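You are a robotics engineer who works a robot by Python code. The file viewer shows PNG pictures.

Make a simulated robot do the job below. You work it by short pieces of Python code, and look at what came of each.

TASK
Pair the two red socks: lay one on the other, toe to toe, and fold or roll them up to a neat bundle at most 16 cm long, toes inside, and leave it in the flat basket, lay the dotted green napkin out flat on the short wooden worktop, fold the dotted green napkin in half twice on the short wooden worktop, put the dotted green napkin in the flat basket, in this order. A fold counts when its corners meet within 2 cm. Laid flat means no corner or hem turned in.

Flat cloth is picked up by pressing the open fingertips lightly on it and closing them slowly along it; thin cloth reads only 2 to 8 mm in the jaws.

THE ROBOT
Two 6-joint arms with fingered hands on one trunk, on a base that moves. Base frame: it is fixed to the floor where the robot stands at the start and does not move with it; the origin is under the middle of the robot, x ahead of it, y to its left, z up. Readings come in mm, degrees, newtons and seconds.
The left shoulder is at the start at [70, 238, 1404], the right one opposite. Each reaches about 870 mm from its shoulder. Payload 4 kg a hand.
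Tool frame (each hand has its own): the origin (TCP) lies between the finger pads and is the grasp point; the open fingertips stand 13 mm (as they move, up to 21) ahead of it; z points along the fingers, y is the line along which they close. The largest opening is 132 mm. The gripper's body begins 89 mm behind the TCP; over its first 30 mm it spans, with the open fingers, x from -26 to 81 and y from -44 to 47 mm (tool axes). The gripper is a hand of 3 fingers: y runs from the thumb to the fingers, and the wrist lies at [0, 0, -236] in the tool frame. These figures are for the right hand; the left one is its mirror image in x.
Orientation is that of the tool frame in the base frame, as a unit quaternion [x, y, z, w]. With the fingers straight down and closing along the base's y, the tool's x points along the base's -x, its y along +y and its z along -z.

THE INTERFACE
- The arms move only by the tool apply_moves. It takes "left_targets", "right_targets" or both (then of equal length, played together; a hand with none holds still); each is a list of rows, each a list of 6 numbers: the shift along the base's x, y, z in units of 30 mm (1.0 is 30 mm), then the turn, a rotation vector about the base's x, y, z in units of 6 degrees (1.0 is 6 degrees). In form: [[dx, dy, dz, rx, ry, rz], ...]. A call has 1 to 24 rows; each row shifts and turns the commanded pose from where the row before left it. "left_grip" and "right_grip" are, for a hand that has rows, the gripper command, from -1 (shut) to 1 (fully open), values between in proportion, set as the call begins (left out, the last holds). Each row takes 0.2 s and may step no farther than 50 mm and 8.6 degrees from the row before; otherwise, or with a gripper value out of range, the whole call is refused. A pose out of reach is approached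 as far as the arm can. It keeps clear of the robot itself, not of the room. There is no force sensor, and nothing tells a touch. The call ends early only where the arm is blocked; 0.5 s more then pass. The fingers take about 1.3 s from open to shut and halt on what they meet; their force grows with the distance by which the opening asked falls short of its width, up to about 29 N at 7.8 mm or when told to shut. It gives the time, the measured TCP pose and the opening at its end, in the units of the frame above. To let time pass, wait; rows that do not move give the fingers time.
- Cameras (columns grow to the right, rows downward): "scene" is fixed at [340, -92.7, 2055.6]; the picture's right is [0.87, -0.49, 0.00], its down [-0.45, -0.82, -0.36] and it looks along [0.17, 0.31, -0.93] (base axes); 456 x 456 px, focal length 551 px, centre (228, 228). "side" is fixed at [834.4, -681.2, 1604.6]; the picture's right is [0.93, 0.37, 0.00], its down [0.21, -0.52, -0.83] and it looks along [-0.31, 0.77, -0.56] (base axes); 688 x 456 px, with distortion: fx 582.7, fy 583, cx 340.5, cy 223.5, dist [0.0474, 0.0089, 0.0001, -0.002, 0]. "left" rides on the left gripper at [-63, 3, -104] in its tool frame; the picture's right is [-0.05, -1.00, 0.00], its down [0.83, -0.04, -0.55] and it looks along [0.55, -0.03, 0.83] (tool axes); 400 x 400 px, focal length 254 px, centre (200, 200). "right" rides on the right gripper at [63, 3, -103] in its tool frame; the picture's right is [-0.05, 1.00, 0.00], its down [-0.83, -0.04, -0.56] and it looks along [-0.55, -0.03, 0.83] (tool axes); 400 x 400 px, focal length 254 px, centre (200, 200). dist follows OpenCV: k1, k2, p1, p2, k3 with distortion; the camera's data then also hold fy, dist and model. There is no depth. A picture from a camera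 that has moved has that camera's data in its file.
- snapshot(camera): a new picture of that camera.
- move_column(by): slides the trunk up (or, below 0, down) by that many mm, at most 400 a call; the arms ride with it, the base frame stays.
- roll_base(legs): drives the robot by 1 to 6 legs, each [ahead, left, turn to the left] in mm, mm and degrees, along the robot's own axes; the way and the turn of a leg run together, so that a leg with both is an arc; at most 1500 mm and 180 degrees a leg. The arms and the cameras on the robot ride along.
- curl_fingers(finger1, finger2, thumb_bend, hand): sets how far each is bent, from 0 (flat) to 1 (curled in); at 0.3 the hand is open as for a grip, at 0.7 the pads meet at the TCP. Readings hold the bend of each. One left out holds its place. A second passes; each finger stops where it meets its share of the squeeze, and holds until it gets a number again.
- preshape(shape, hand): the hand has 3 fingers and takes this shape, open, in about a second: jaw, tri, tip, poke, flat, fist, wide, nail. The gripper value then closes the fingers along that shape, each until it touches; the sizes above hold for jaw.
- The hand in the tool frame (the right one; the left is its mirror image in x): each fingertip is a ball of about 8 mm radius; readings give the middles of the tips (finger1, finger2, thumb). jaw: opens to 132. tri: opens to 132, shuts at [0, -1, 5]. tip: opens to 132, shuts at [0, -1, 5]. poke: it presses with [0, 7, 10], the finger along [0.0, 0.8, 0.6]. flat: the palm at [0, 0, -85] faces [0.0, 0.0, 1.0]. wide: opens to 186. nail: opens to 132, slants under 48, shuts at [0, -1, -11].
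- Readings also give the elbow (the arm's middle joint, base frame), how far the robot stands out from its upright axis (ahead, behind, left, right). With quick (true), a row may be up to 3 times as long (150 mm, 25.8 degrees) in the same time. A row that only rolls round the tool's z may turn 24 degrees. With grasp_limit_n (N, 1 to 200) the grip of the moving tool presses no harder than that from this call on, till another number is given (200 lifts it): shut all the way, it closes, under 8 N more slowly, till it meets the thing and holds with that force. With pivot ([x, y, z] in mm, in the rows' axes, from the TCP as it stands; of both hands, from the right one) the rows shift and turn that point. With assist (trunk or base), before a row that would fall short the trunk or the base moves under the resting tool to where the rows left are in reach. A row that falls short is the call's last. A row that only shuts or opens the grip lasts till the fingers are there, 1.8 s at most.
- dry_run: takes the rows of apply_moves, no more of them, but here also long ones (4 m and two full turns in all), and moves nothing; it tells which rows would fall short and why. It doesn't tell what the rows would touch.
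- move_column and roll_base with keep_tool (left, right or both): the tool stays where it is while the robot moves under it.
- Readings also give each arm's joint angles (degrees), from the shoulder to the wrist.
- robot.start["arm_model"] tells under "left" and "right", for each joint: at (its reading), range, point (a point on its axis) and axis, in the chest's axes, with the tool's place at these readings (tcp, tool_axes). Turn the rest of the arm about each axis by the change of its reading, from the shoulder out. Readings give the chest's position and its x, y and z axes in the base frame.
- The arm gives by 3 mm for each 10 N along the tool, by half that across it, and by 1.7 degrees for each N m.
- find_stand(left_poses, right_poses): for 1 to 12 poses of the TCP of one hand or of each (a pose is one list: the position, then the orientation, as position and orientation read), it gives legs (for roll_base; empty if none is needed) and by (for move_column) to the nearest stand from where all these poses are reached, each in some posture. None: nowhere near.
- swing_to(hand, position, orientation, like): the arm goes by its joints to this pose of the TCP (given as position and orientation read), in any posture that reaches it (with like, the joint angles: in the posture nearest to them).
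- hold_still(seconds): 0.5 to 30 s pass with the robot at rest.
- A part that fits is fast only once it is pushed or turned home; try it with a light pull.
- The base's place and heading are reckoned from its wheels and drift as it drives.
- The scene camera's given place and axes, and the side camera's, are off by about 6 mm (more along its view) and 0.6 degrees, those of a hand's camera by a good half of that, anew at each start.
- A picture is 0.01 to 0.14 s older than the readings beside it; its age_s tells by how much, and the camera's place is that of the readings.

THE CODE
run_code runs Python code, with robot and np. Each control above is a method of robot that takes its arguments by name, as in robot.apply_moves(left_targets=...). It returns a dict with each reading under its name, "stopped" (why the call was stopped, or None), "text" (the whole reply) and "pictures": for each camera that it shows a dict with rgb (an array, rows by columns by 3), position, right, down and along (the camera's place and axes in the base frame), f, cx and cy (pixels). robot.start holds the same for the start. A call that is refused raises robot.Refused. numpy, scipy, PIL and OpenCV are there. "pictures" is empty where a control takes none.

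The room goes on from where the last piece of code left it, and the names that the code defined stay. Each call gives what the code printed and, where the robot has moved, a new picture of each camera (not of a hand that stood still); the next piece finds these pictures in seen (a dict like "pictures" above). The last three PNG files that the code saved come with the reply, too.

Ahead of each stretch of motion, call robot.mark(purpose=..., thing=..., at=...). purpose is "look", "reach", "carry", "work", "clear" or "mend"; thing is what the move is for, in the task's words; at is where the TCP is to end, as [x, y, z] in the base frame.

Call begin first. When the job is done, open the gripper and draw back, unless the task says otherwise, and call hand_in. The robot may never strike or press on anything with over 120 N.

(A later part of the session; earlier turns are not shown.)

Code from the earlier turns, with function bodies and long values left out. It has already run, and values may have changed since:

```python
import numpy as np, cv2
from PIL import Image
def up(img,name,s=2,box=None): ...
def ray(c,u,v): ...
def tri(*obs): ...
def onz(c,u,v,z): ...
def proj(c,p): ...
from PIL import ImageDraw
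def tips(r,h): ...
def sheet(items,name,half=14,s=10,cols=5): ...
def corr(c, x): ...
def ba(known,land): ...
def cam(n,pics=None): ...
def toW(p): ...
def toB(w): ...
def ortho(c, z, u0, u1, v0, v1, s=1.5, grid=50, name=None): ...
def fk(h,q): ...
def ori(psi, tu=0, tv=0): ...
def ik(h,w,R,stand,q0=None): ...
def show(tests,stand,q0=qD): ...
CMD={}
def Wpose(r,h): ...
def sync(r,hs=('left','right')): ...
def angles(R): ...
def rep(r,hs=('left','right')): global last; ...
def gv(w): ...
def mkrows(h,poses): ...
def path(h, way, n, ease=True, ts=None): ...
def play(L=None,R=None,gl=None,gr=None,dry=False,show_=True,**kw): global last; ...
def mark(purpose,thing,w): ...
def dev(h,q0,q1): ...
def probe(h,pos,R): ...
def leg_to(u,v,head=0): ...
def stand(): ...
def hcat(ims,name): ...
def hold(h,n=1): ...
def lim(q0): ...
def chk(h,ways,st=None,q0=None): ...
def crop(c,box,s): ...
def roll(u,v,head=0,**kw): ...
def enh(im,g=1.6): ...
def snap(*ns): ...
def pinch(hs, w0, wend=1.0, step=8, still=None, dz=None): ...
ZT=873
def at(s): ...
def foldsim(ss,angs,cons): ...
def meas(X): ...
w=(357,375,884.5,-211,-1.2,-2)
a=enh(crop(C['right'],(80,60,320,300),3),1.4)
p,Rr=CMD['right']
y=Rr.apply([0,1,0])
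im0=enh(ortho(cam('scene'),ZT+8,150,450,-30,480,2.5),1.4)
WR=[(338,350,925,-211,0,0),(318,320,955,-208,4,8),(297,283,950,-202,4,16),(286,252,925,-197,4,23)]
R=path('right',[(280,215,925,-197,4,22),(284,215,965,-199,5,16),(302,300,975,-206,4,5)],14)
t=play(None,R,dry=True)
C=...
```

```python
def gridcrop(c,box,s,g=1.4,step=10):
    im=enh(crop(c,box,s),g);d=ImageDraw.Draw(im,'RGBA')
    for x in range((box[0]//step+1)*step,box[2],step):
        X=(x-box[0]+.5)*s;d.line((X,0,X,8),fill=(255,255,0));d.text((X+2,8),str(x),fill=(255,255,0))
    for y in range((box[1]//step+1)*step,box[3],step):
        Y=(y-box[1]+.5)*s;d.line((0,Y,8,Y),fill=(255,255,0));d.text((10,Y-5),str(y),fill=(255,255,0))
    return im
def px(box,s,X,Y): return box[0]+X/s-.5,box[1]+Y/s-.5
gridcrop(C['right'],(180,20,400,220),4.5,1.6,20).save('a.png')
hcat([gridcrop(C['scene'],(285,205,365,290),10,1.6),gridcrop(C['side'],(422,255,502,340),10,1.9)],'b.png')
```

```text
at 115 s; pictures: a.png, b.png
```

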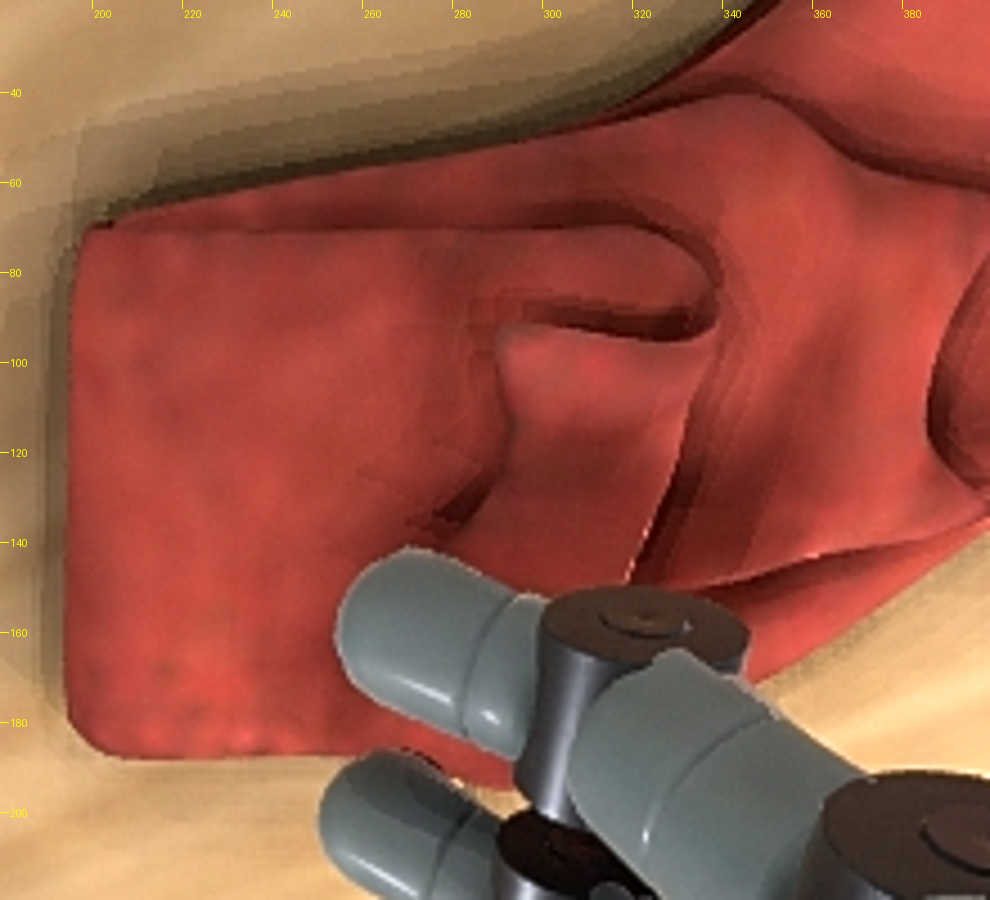

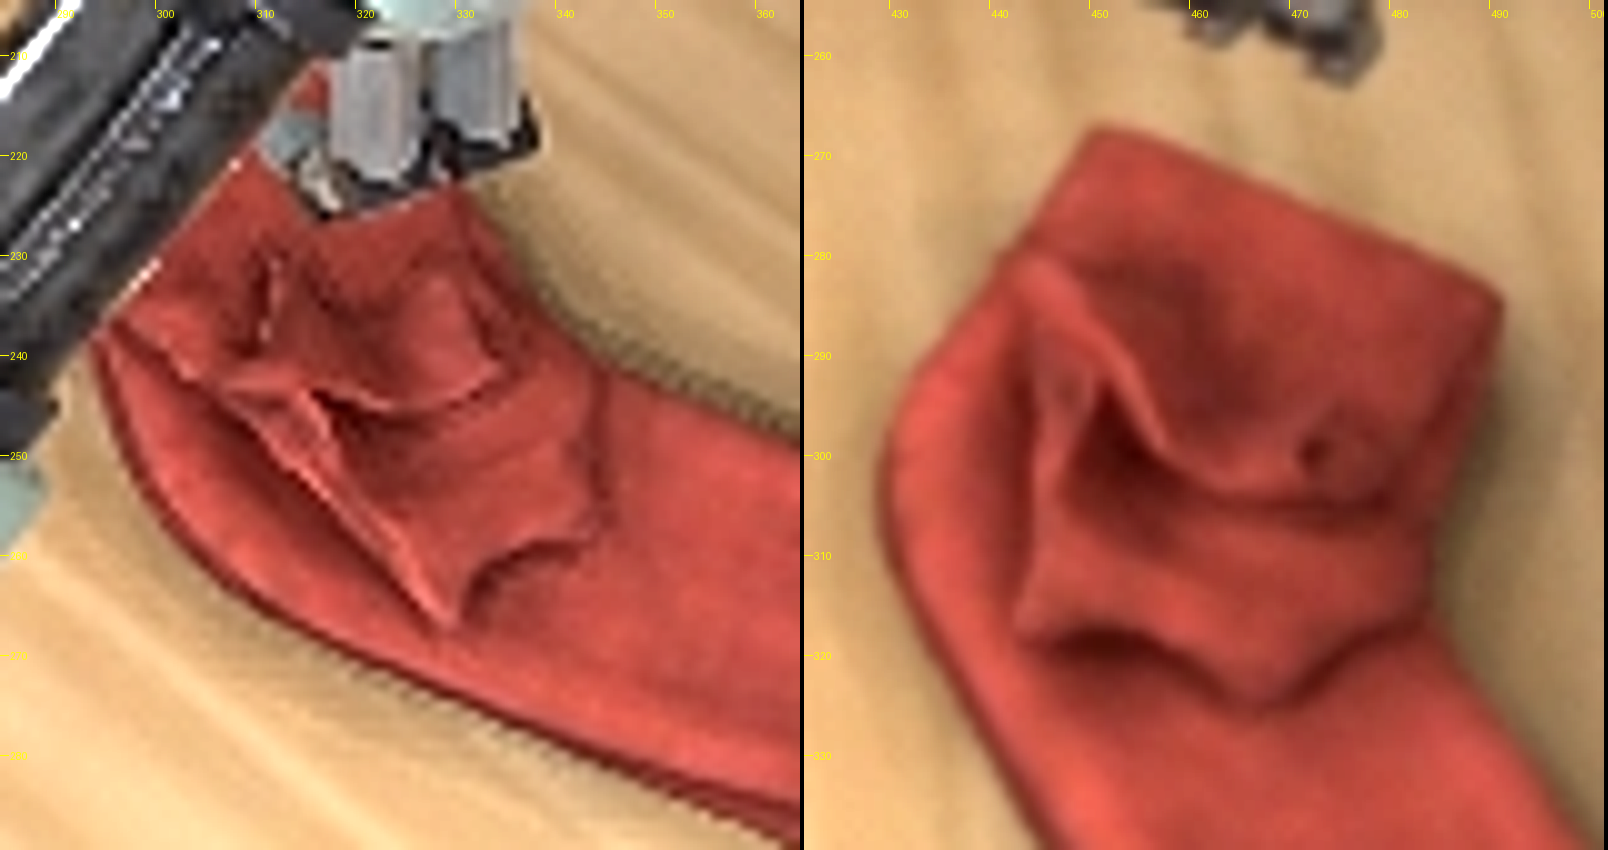

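```python
def T(*obs):
    p,e=tri(*obs);return toW(p),e
Rr_,Sc_,Sd_=C['right'],C['scene'],C['side']
print('tip',T((Rr_,291,93),(Sc_,327.5,232),(Sd_,474.5,295)))
print('apex far',T((Rr_,338,93),(Sc_,334,241.5),(Sd_,471,301)))
print('notch',T((Rr_,293,117),(Sc_,320,237)))
print('fold far',T((Rr_,197,71),(Sd_,491,285)))
print('fold near',T((Rr_,196,186),(Sd_,450.5,267)))
print('A notch',T((Rr_,385,112),(Sc_,334.5,261)))
print('A tip near',T((Sd_,443,319),(Sc_,329.5,267.5)),'A tip far',T((Sd_,467,325.5),(Sc_,344,257.5)))
print('near tip B',T((Sd_,453,281),(Sc_,311.5,230)))
print('shoulder B far',T((Rr_,320,70),(Sc_,337,237),(Sd_,479,304)))
```

```text
tip (array([301.6, 241.2, 901.9]), [2.7, 1.2, 2.7])
apex far (array([291. , 216.5, 908.8]), [3.5, 0.6, 3.2])
notch (array([282.5, 246.1, 899.8]), [1.3, 1.3])
fold far (array([340.3, 290. , 885.6]), [2.5, 2.5])
fold near (array([266.3, 330.5, 895.9]), [3.8, 3.8])
A notch (array([259.3, 189.9, 898.9]), [2.3, 2.3])
A tip near (array([244.5, 187.1, 887.8]), [0.7, 0.7]) A tip far (array([286.2, 178. , 883.8]), [1.0, 1.0])
near tip B (array([272. , 269.7, 910. ]), [5.7, 5.7])
shoulder B far (array([306.8, 219.7, 899.8]), [4.4, 1.5, 3.1])
at 115 s; pictures: none, as the robot has not moved
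```

```python
n=np.array([.476,.88]);E=np.array([303.,310]);tilt=13
c=E+n*(14-40)/2;w=(c[0],c[1],892.5,-208,-tilt*n[0],-tilt*n[1]);print(w)
chk('right',[w])
mark('reach','red socks',w)
R=path('right',[(c[0]+1,c[1]+2,930,-208,-3,-7),w],8)
t=play(None,R,dry=True)
if 'every row' in t['text']:
    r=play(None,R,gr=40)
```

```text
(np.float64(296.812), np.float64(298.56), 892.5, -208, np.float64(-6.188), np.float64(-11.44))
  right (np.float64(296.812), np.float64(298.56), 892.5, -208, np.float64(-6.188), np.float64(-11.44)) [  32.   -9.    0.   65.  -19. -104.  120.] err 0.0 roll margin 4.2 elbow [   6.  320. 1113.]
every row is in reach
right fingertips at the last pose, as now bent (base frame): [[744.0, 185.0, 894.0], [720.0, 189.0, 894.0], [744.0, 251.0, 881.0]]
t 116.6 stopped None chest [-254.1  503.8 1365.1]
  right [296.9 301.7 892.7] [152.   -5.9 -11.3] err [0.1 3.2 0.2] w 39.4 q [31, -9, 0, 67, -19, -105, 120] bend [0.58, 0.58, 0.58]
     tips [[295.0, 270.6, 893.7], [273.2, 282.3, 894.4], [309.2, 324.6, 882.6]]
at 117 s; pictures: scene, right, side
```

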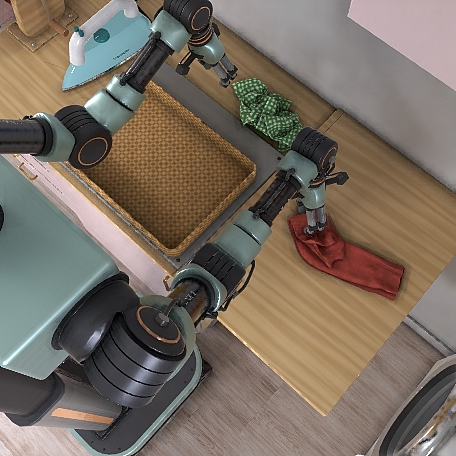

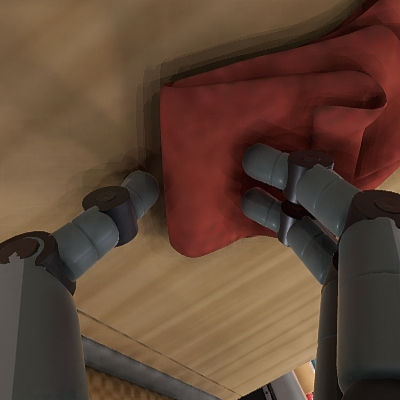

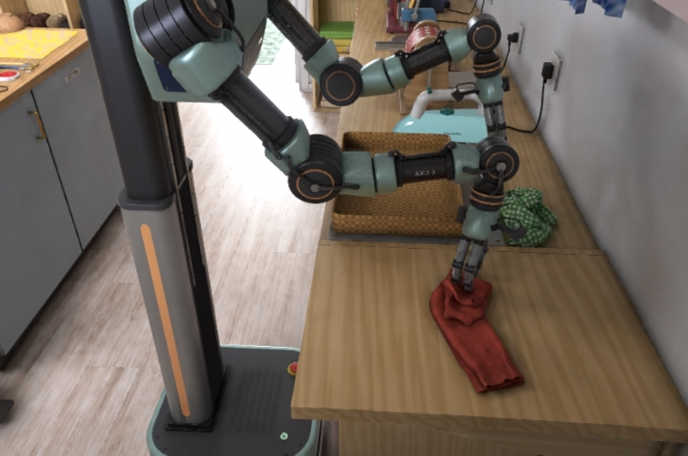

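```python
r=pinch(['right'],40,18.0,11,still={'right':1},dz={'right':-2.5})
p,Rr=CMD['right'];y=Rr.apply([0,1,0]);y[2]=0
r=play(None,[(p+3*y,Rr)]*2,gr=0,grasp_limit_n=16)
C=snap('right');enh(crop(C['right'],(80,40,340,300),3),1.4).save('a.png')
```

```text
29.0 [(26.4, 889.4)]
18.0 [(14.1, 889.7)]
t 118.3 stopped None chest [-252.6  504.2 1364.6]
  right [291.6 291.4 889.7] [151.9  -5.9 -11.3] err [-0.1  2.5 -0.3] w 14.1 q [29, -8, 0, 69, -19, -105, 119] bend [0.69, 0.69, 0.67]
     tips [[295.3, 274.8, 889.4], [275.5, 286.9, 889.2], [296.8, 300.9, 885.6]]
t 119.0 stopped None chest [-252.6  504.1 1364.6]
  right [290.6 289.9 889.5] [151.9  -5.9 -11.3] err [ 0.3  3.6 -0.5] w 11.1 q [29, -8, 0, 70, -18, -105, 119] bend [0.7, 0.7, 0.67]
     tips [[296.6, 274.7, 889.1], [275.5, 287.2, 886.9], [295.5, 297.9, 885.1]]
at 119 s; pictures: scene, right, side, a.png
```

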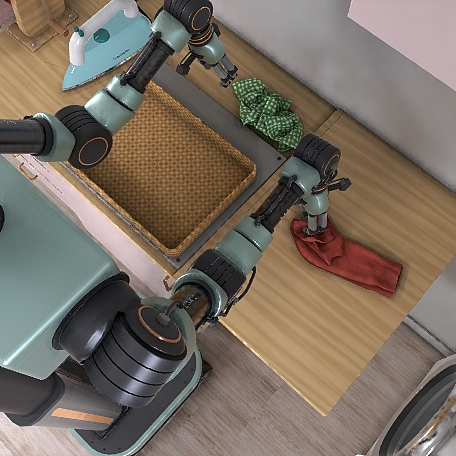

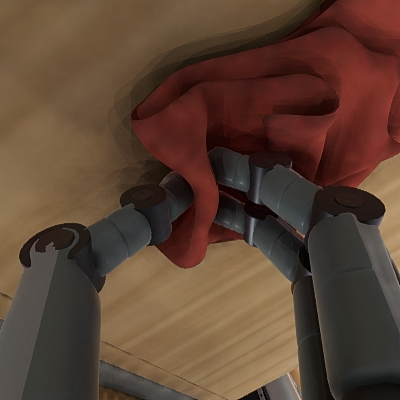

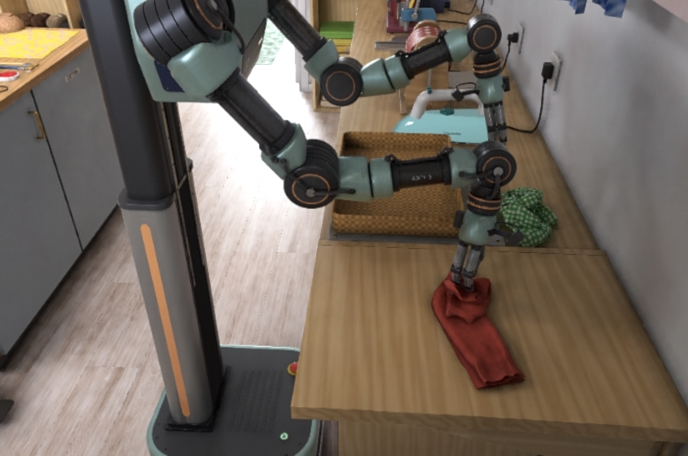

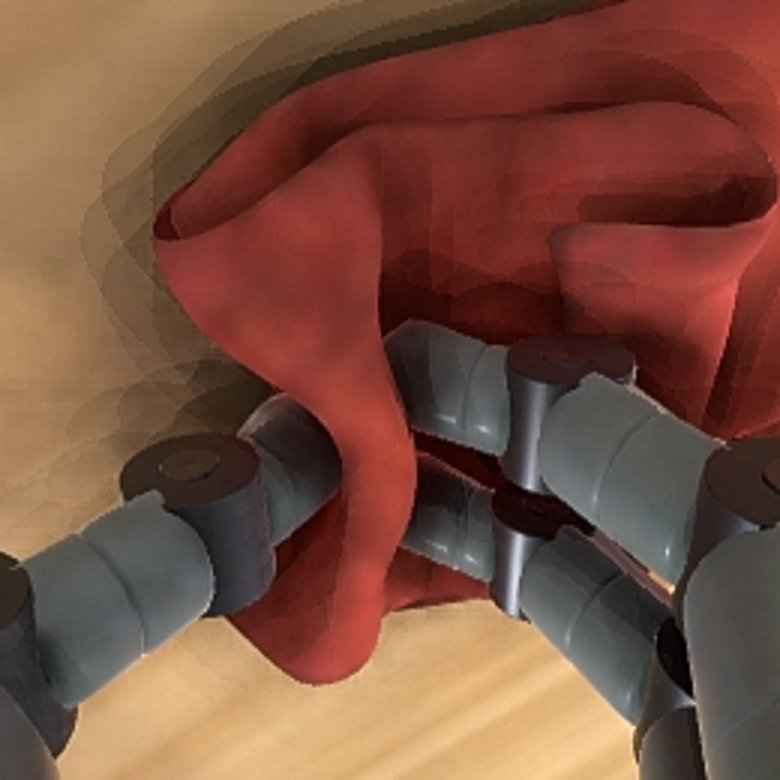

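```python
WR=[(286,276,922,-205,-3,-6),(278,243,952,-190,2,8),(280,205,950,-172,-1,20),(288,176,926,-160,-6,27)]
chk('right',WR)
R=path('right',WR,16)
t=play(None,R,dry=True)
if 'every row' in t['text']:
    mark('work','red socks',WR[-1]);r=play(None,R)
    C=snap('right','side','scene')
    enh(ortho(C['scene'],ZT+15,150,450,-30,480,2.5),1.4).save('b.png')
    hcat([enh(crop(C['right'],(0,0,400,400),2),1.3),enh(crop(C['side'],(390,220,550,420),4),1.6)],'a.png')
```

```text
right (286, 276, 922, -205, -3, -6) [  28.   -5.    0.   79.  -11. -109.  114.] err 0.0 roll margin 7.5 elbow [ -13.  294. 1096.]
  right (278, 243, 952, -190, 2, 8) [  24.    9.    0.   89.   18. -111.  103.] err 0.0 roll margin 20.0 elbow [ -32.  216. 1088.]
  right (280, 205, 950, -172, -1, 20) [  27.   21.    0.   79.   40. -108.   84.] err 0.0 roll margin 32.2 elbow [ -25.  156. 1111.]
  right (288, 176, 926, -160, -6, 27) [  34.   23.    0.   58.   45. -105.   63.] err 0.0 roll margin 36.8 elbow [   4.  143. 1138.]
every row is in reach
right fingertips at the last pose, as now bent (base frame): [[781.0, 102.0, 919.0], [761.0, 89.0, 917.0], [761.0, 108.0, 929.0]]
t 123.2 stopped None chest [-252.1  502.6 1365.5]
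  right [286.  174.8 926.1] [-160.4   -5.9   27.1] err [-2.  -1.2  0.1] w 9.0 q [32, 24, 0, 62, 47, -106, 65] bend [0.7, 0.7, 0.68]
     tips [[300.1, 173.1, 918.5], [276.8, 165.5, 918.5], [283.2, 184.4, 928.9]]
at 123 s; pictures: scene, right, side, b.png, a.png
```

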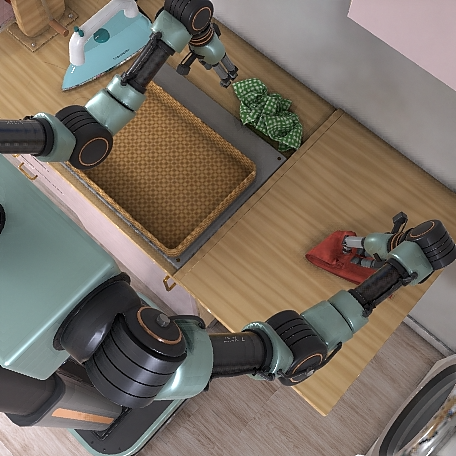

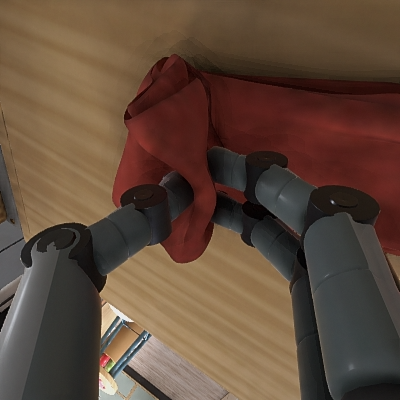

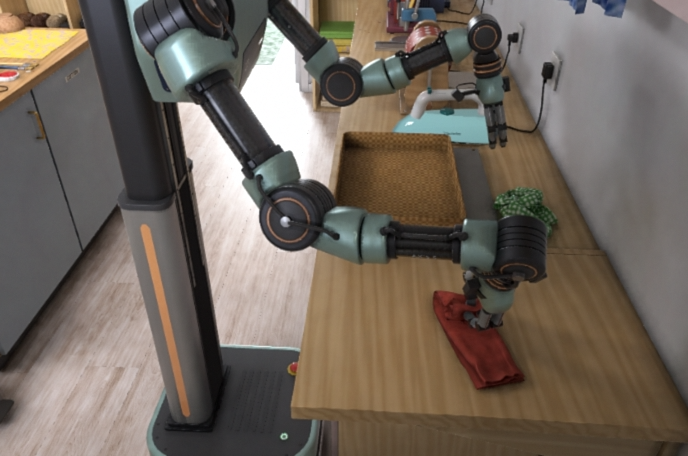

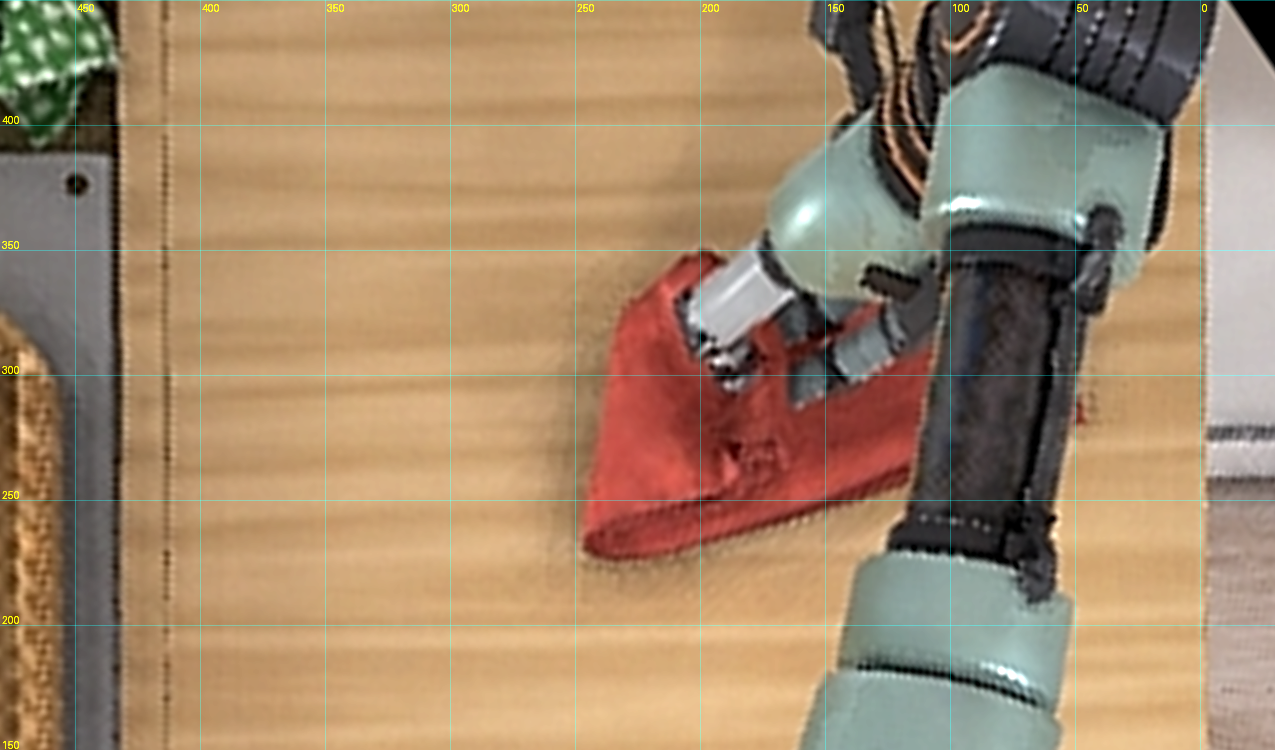

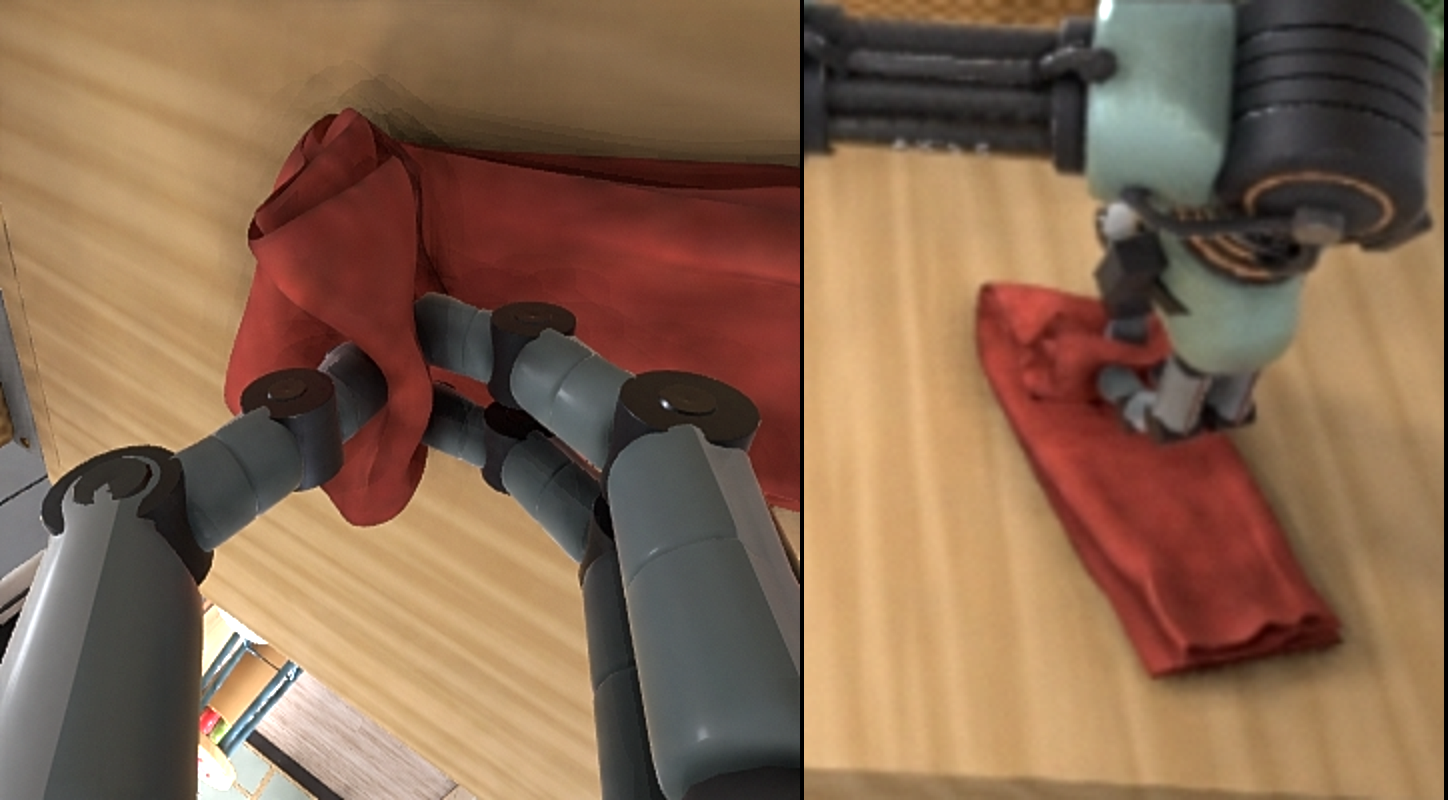

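```python
mark('work','red socks',(294,155,915))
R=path('right',[(294,155,915,-160,-7,29)],5)
r=play(None,R,show_=False)
mark('clear','red socks',(310,105,915))
r=play(None,hold('right',2),gr=26,show_=False,grasp_limit_n=200)
WR=[(302,130,914,-160,-5,20),(311,100,915,-160,-2,12),(312,100,950,-160,0,8),(280,200,978,-168,4,0)]
chk('right',WR)
R=path('right',WR,18)
t=play(None,R,dry=True)
if 'every row' in t['text']:
    r=play(None,R)
    C=snap('right','side','scene')
    enh(ortho(C['scene'],ZT+15,150,450,-30,480,2.5),1.4).save('b.png')
    hcat([enh(crop(C['right'],(0,0,400,400),2),1.3),enh(crop(C['side'],(390,220,550,420),4),1.6)],'a.png')
```

```text
right (302, 130, 914, -160, -5, 20) [  39.   24.    0.   50.   37. -101.   57.] err 0.0 roll margin 38.8 elbow [  19.  139. 1156.]
  right (311, 100, 915, -160, -2, 12) [ 37.  24.   0.  54.  30. -99.  57.] err 0.0 roll margin 39.0 elbow [  14.  137. 1153.]
  right (312, 100, 950, -160, 0, 8) [  35.   25.    0.   65.   29. -103.   61.] err 0.0 roll margin 38.8 elbow [   5.  134. 1145.]
  right (280, 200, 978, -168, 4, 0) [  25.   12.    0.   93.   12. -114.   79.] err 0.0 roll margin 22.6 elbow [ -30.  203. 1093.]
every row is in reach
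right fingertips at the last pose, as now bent (base frame): [[773.0, 108.0, 973.0], [752.0, 97.0, 972.0], [741.0, 140.0, 974.0]]
t 130.1 stopped None chest [-252.5  502.9 1365.5]
  right [275.4 202.2 977.7] [-168.    4.    0.] err [-4.6  2.2 -0.3] w 25.6 q [23, 12, 0, 96, 13, -115, 80] bend [0.62, 0.62, 0.62]
     tips [[291.4, 184.3, 972.4], [268.5, 179.6, 971.8], [270.1, 223.3, 973.0]]
at 130 s; pictures: scene, right, side, b.png, a.png
```

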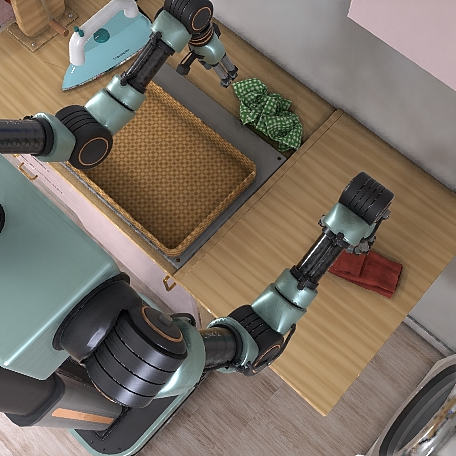

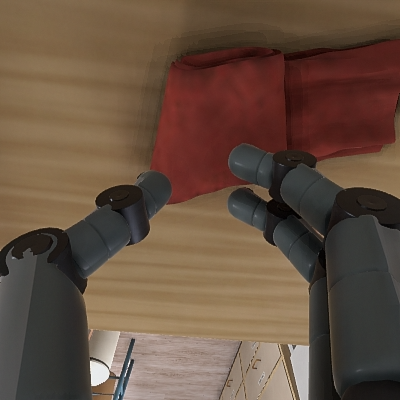

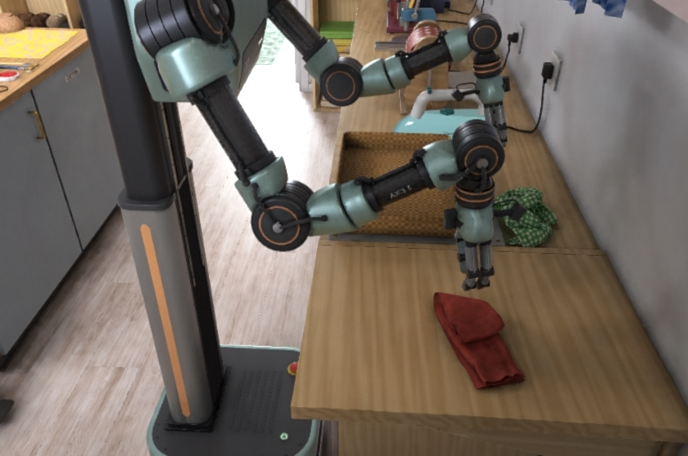

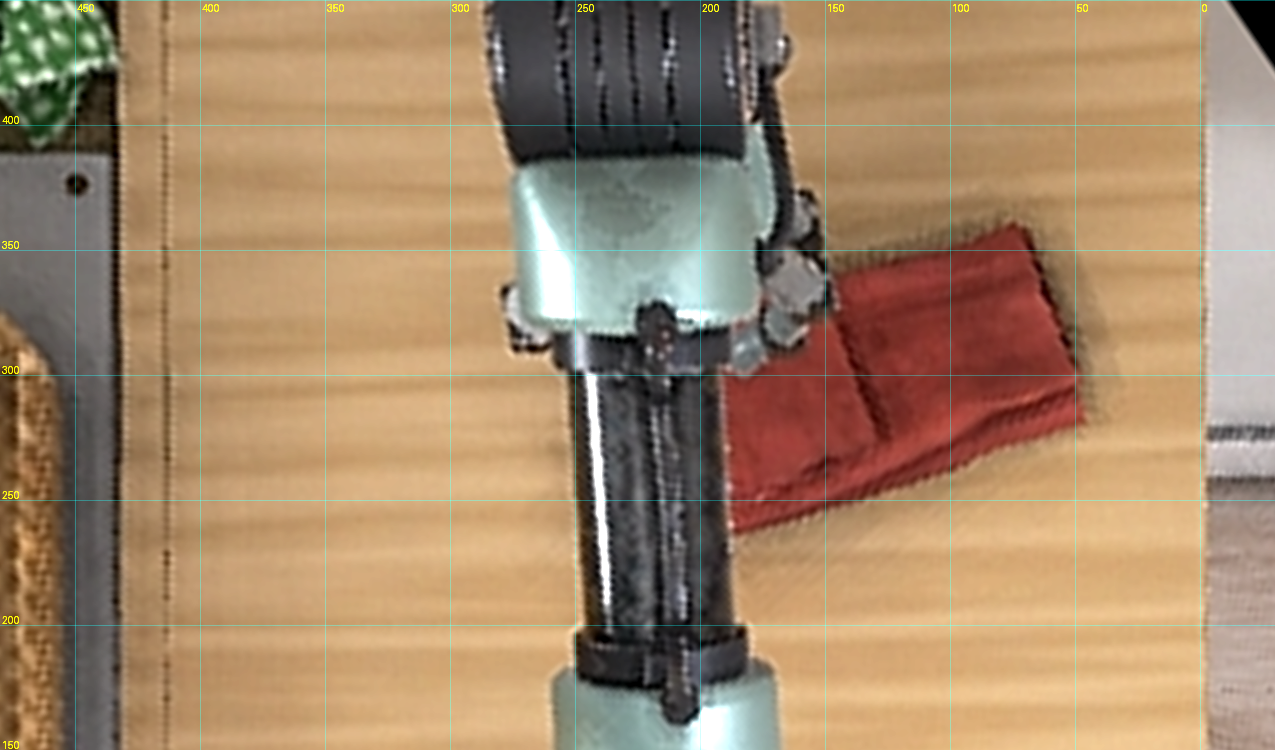

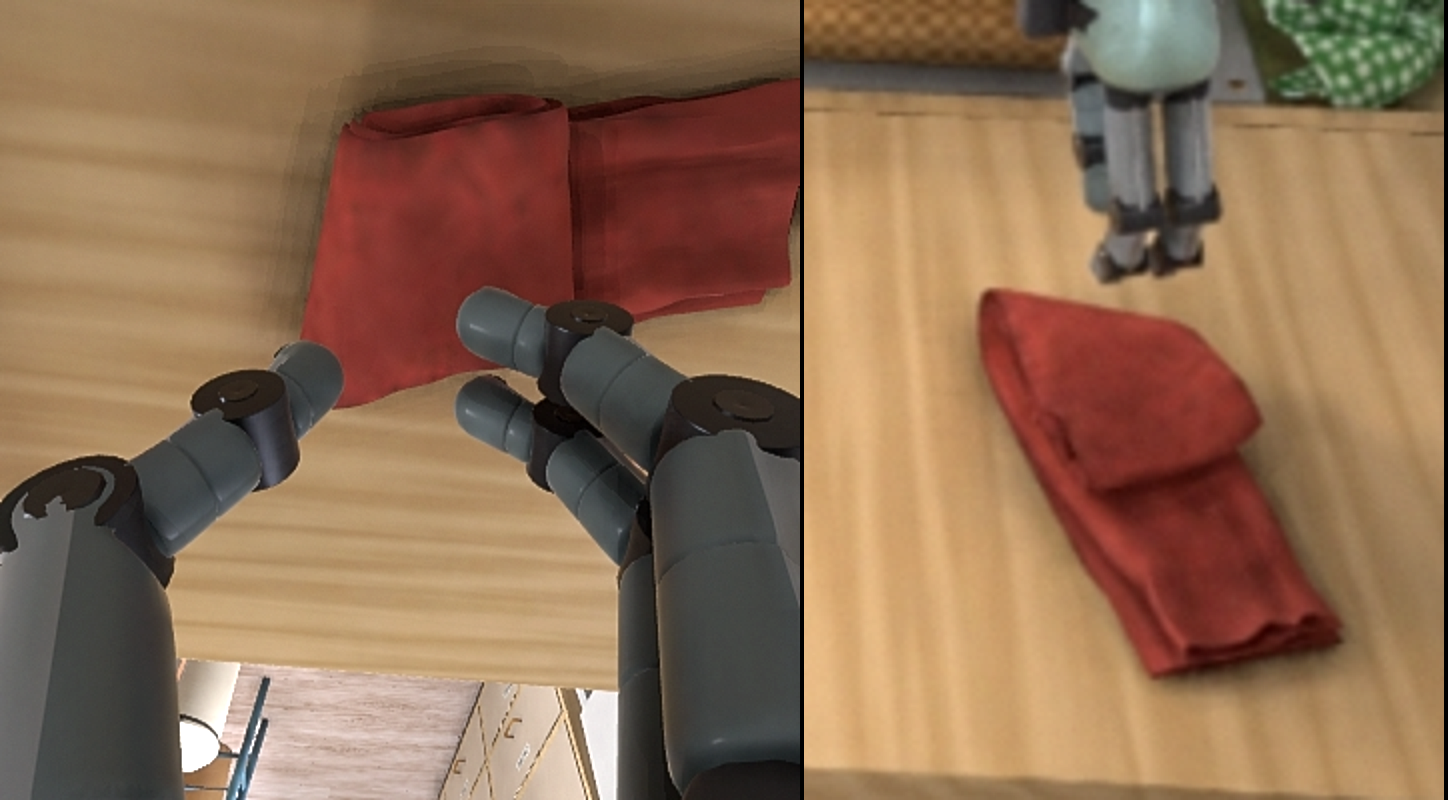

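```python
Rr_,Sc_,Sd_=C['right'],C['scene'],C['side']
print('f2 near',T((Rr_,164,204),(Sd_,435.5,292.5)),'f2 far',T((Rr_,172.5,62),(Sd_,483,301)))
print('S1 end far',T((Rr_,283,53),(Sd_,504,323)))
print('cuff near',toW(onz(Sd_,476,389,875)),'cuff far',toW(onz(Sd_,524,379,880)))
enh(ortho(Rr_,ZT+22,170,400,30,290,3),1.5).save('a.png')
```

```text
f2 near (array([228.5, 220.1, 921.6]), [2.1, 2.1]) f2 far (array([319.6, 226.5, 898.4]), [2.1, 2.1])
S1 end far (array([339.4, 158.8, 911.5]), [2.3, 2.3])
cuff near [285.2  45.4 875. ] cuff far [362.3  66.7 880. ]
at 130 s; pictures: a.png
```

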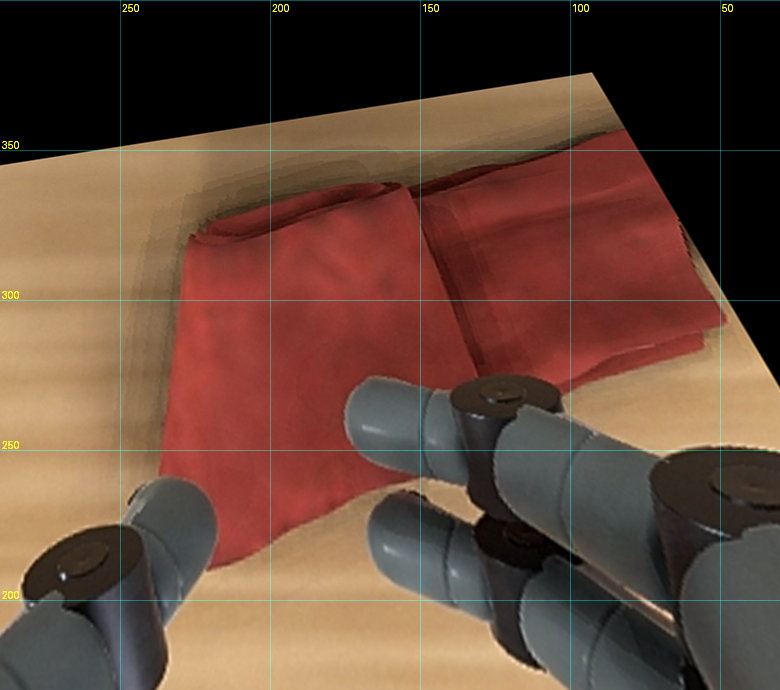

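```python
n=np.array([-.14,.99]);E=np.array([272.,234]);tilt=17
c=E+n*(15-43)/2;w=(c[0],c[1]-2,894.5,-172,-tilt*n[0],-tilt*n[1]);print(w)
chk('right',[w])
mark('reach','red socks',w)
R=path('right',[(c[0],c[1]+1,935,-171,2,-11),w],8)
t=play(None,R,dry=True)
if 'every row' in t['text']:
    r=play(None,R,gr=45)
```

```text
(np.float64(273.96), np.float64(218.14), 894.5, -172, np.float64(2.3800000000000003), np.float64(-16.83))
  right (np.float64(273.96), np.float64(218.14), 894.5, -172, np.float64(2.3800000000000003), np.float64(-16.83)) [  20.   -3.    0.   83.  -20. -101.   79.] err 0.0 roll margin 6.3 elbow [ -49.  283. 1076.]
every row is in reach
right fingertips at the last pose, as now bent (base frame): [[761.0, 121.0, 895.0], [739.0, 111.0, 896.0], [732.0, 154.0, 884.0]]
t 132.1 stopped None chest [-252.7  503.8 1365.4]
  right [272.2 220.3 895.5] [-172.1    2.5  -16.7] err [-1.8  2.2  1. ] w 43.9 q [19, -3, 0, 86, -20, -102, 79] bend [0.57, 0.56, 0.56]
     tips [[288.5, 191.2, 898.8], [264.4, 188.9, 898.0], [267.8, 248.1, 882.5]]
at 132 s; pictures: scene, right, side
```

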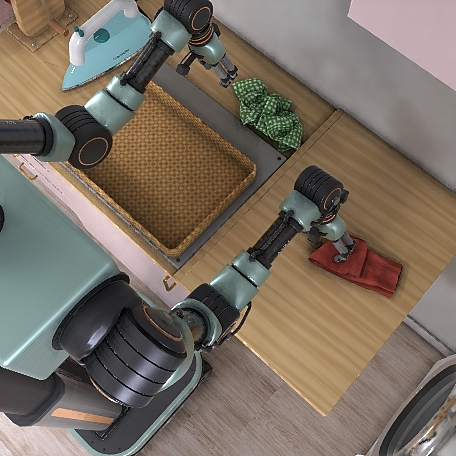

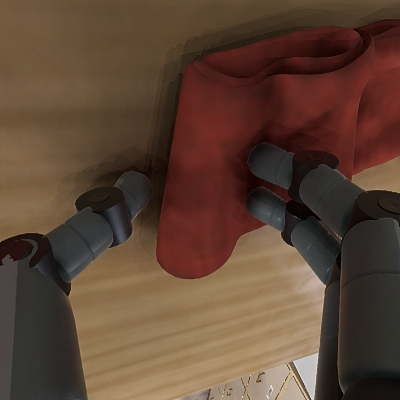

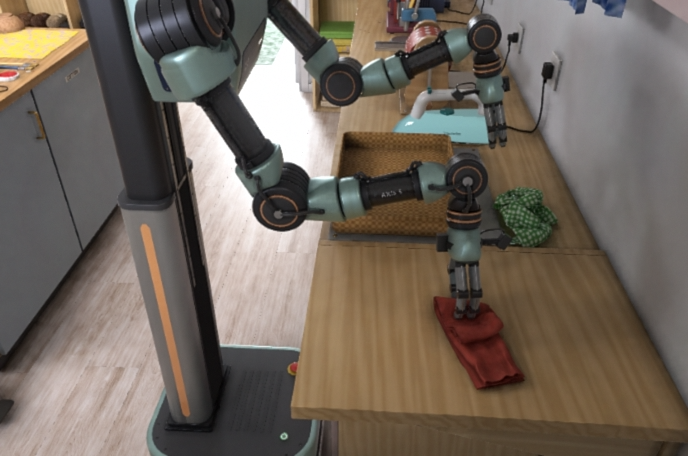

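```python
r=pinch(['right'],45,25.0,10,still={'right':1},dz={'right':-3})
p,Rr=CMD['right'];y=Rr.apply([0,1,0]);y[2]=0
r=play(None,[(p+3*y,Rr)]*2,gr=0,grasp_limit_n=16)
WR=[(274,208,920,-171,3,-10),(276,210,948,-166,2,2),(288,178,946,-155,-5,17),(299,150,925,-147,-12,24)]
chk('right',WR)
R=path('right',WR,16)
t=play(None,R,dry=True)
if 'every row' in t['text'] and r['right_grip_width']>10:
    mark('work','red socks',WR[-1]);r=play(None,R)
C=snap('right','side','scene')
enh(ortho(C['scene'],ZT+15,150,450,-30,480,2.5),1.4).save('b.png')
hcat([enh(crop(C['right'],(0,0,400,400),2),1.3),enh(crop(C['side'],(390,220,550,420),4),1.6)],'a.png')
```

```text
35.0 [(29.3, 894.0)]
25.0 [(20.3, 893.2)]
t 133.4 stopped None chest [-254.1  504.8 1366.3]
  right [271.9 210.1 893.2] [-172.     2.6  -16.8] err [-3.5  1.9  1.7] w 20.3 q [19, -1, 0, 86, -18, -101, 79] bend [0.66, 0.66, 0.64]
     tips [[285.9, 196.8, 893.4], [261.6, 192.4, 894.3], [269.8, 224.5, 884.8]]
t 134.3 stopped None chest [-254.   504.7 1366.3]
  right [273.5 208.3 894.7] [-172.     2.6  -17. ] err [-2.3  2.9  3.2] w 16.2 q [19, -1, 0, 86, -18, -101, 79] bend [0.68, 0.68, 0.66]
     tips [[286.9, 197.0, 895.7], [263.2, 194.5, 894.8], [272.0, 219.8, 889.0]]
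  right (274, 208, 920, -171, 3, -10) [  21.    3.    0.   88.   -7. -106.   78.] err 0.0 roll margin 12.3 elbow [ -46.  251. 1078.]
  right (276, 210, 948, -166, 2, 2) [  23.   11.    0.   89.   13. -111.   77.] err 0.0 roll margin 21.1 elbow [ -35.  208. 1090.]
  right (288, 178, 946, -155, -5, 17) [  32.   20.    0.   70.   35. -109.   63.] err 0.0 roll margin 33.8 elbow [  -2.  157. 1129.]
  right (299, 150, 925, -147, -12, 24) [  46.   21.    0.   39.   35. -105.   43.] err 0.0 roll margin 38.5 elbow [  49.  151. 1182.]
every row is in reach
right fingertips at the last pose, as now bent (base frame): [[800.0, 82.0, 917.0], [784.0, 64.0, 915.0], [775.0, 86.0, 929.0]]
t 138.2 stopped None chest [-251.7  502.7 1365.2]
  right [297.1 151.7 925.4] [-147.2  -12.2   23.8] err [-1.9  1.7  0.4] w 12.4 q [43, 22, 0, 45, 37, -107, 45] bend [0.69, 0.69, 0.67]
     tips [[311.9, 152.5, 917.3], [291.3, 138.6, 916.9], [290.1, 162.7, 929.0]]
at 138 s; pictures: scene, right, side, b.png, a.png
```

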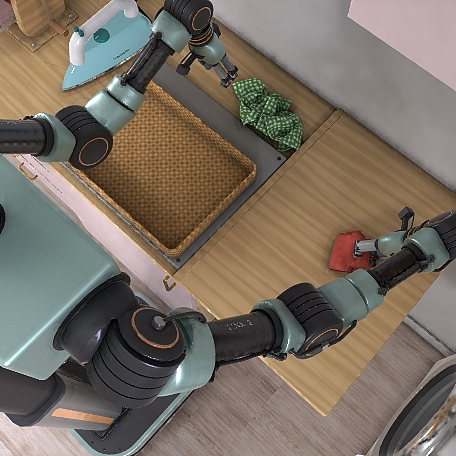

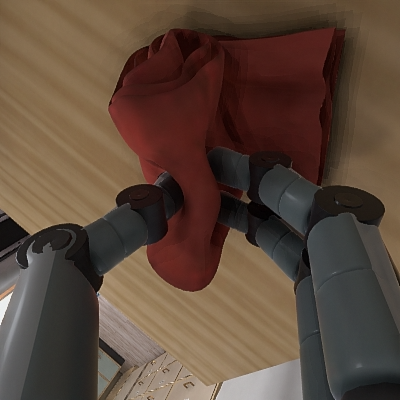

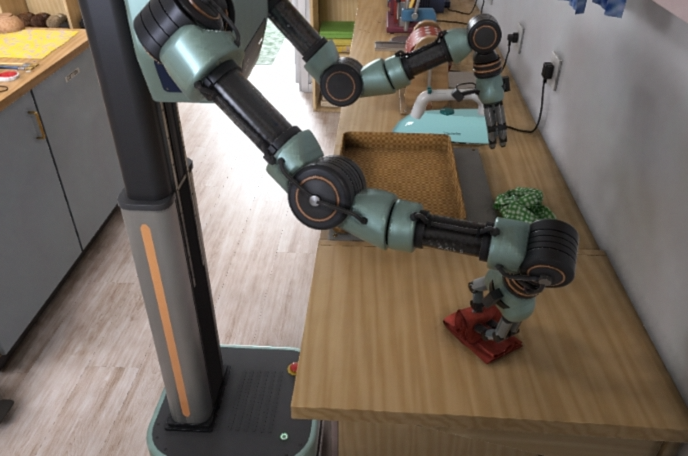

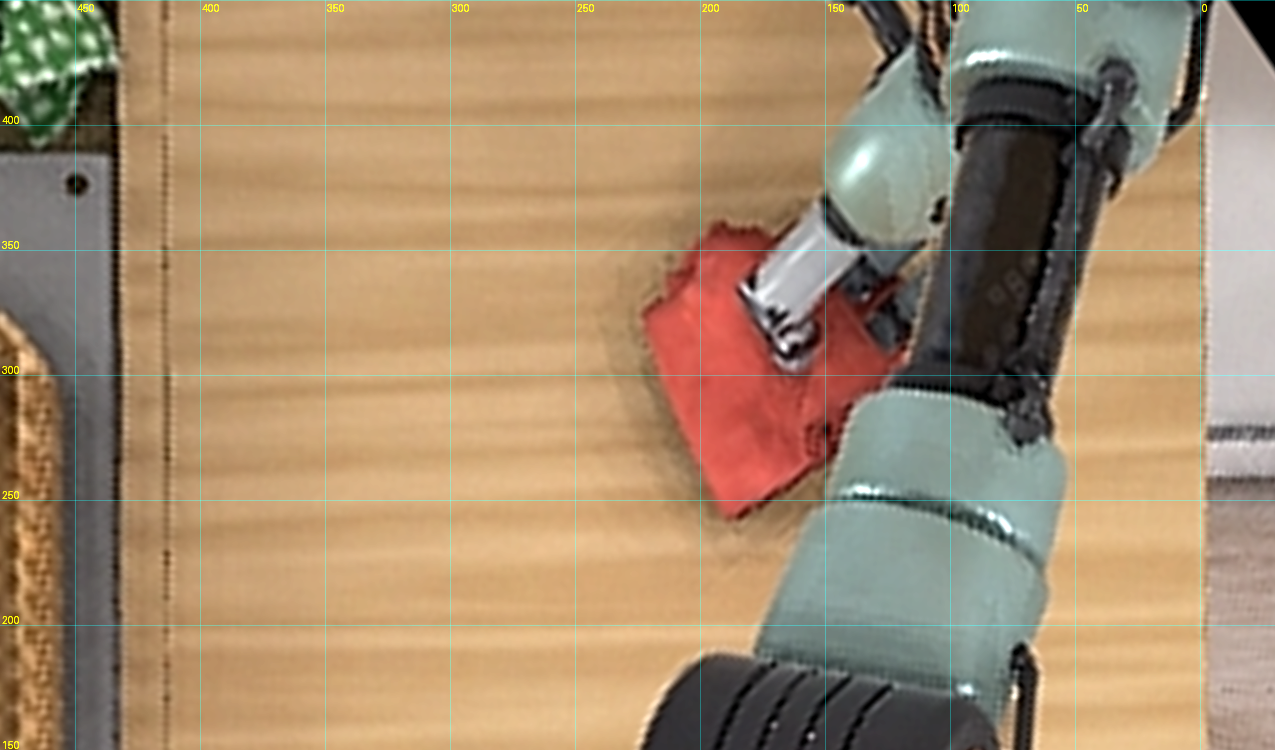

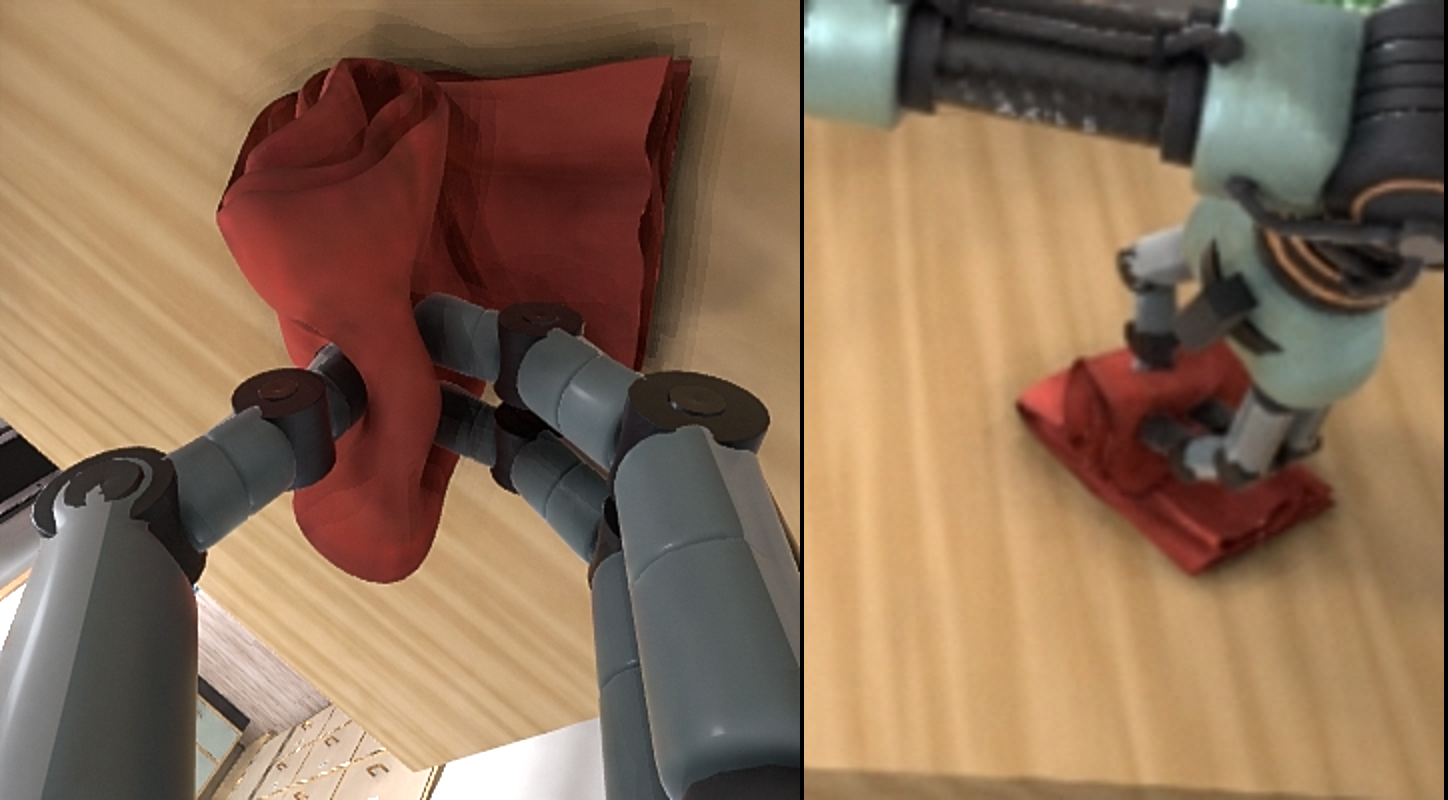

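```python
WR0=[(308,132,917,-147,-11,25)]
WR=[(318,110,918,-148,-7,18),(329,86,920,-150,-2,10),(325,88,955,-150,2,6),(305,130,978,-140,4,0)]
chk('right',WR0+WR)
mark('work','red socks',WR0[0])
r=play(None,path('right',WR0,5),show_=False)
mark('clear','red socks',WR[-1])
r=play(None,hold('right',2),gr=34,show_=False,grasp_limit_n=200)
R=path('right',WR,16)
t=play(None,R,dry=True)
if 'every row' in t['text']:
    r=play(None,R)
C=snap('right','side','scene')
enh(ortho(C['scene'],ZT+15,150,450,-30,480,2.5),1.4).save('b.png')
hcat([enh(ortho(C['right'],ZT+22,190,420,30,260,3),1.4),enh(crop(C['side'],(390,220,550,420),4),1.6)],'a.png')
```

```text
right (308, 132, 917, -147, -11, 25) [ 54.  22.   0.  23.  32. -99.  36.] err 0.0 roll margin 40.1 elbow [  69.  147. 1215.]
  right (318, 110, 918, -148, -7, 18) [ 48.  23.   0.  36.  30. -99.  40.] err 0.0 roll margin 40.2 elbow [  52.  144. 1191.]
  right (329, 86, 920, -150, -2, 10) [ 43.  23.   0.  46.  26. -96.  45.] err 0.0 roll margin 39.9 elbow [  36.  141. 1172.]
  right (325, 88, 955, -150, 2, 6) [  37.   25.    0.   64.   27. -101.   50.] err 0.0 roll margin 39.3 elbow [  10.  134. 1151.]
  right (305, 130, 978, -140, 4, 0) [  30.   21.    0.   82.   20. -108.   47.] err 0.0 roll margin 33.4 elbow [ -13.  155. 1120.]
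every row is in reach
right fingertips at the last pose, as now bent (base frame): [[818.0, 62.0, 975.0], [806.0, 41.0, 974.0], [781.0, 72.0, 975.0]]
t 145.9 stopped None chest [-252.   502.8 1365.2]
  right [304.4 131.8 977.5] [-140.2    3.9    0.3] err [-0.6  1.8 -0.5] w 33.1 q [28, 22, 0, 84, 21, -109, 49] bend [0.6, 0.6, 0.6]
     tips [[330.5, 120.3, 973.3], [311.2, 104.5, 973.2], [288.7, 151.6, 973.2]]
at 146 s; pictures: scene, right, side, b.png, a.png
```

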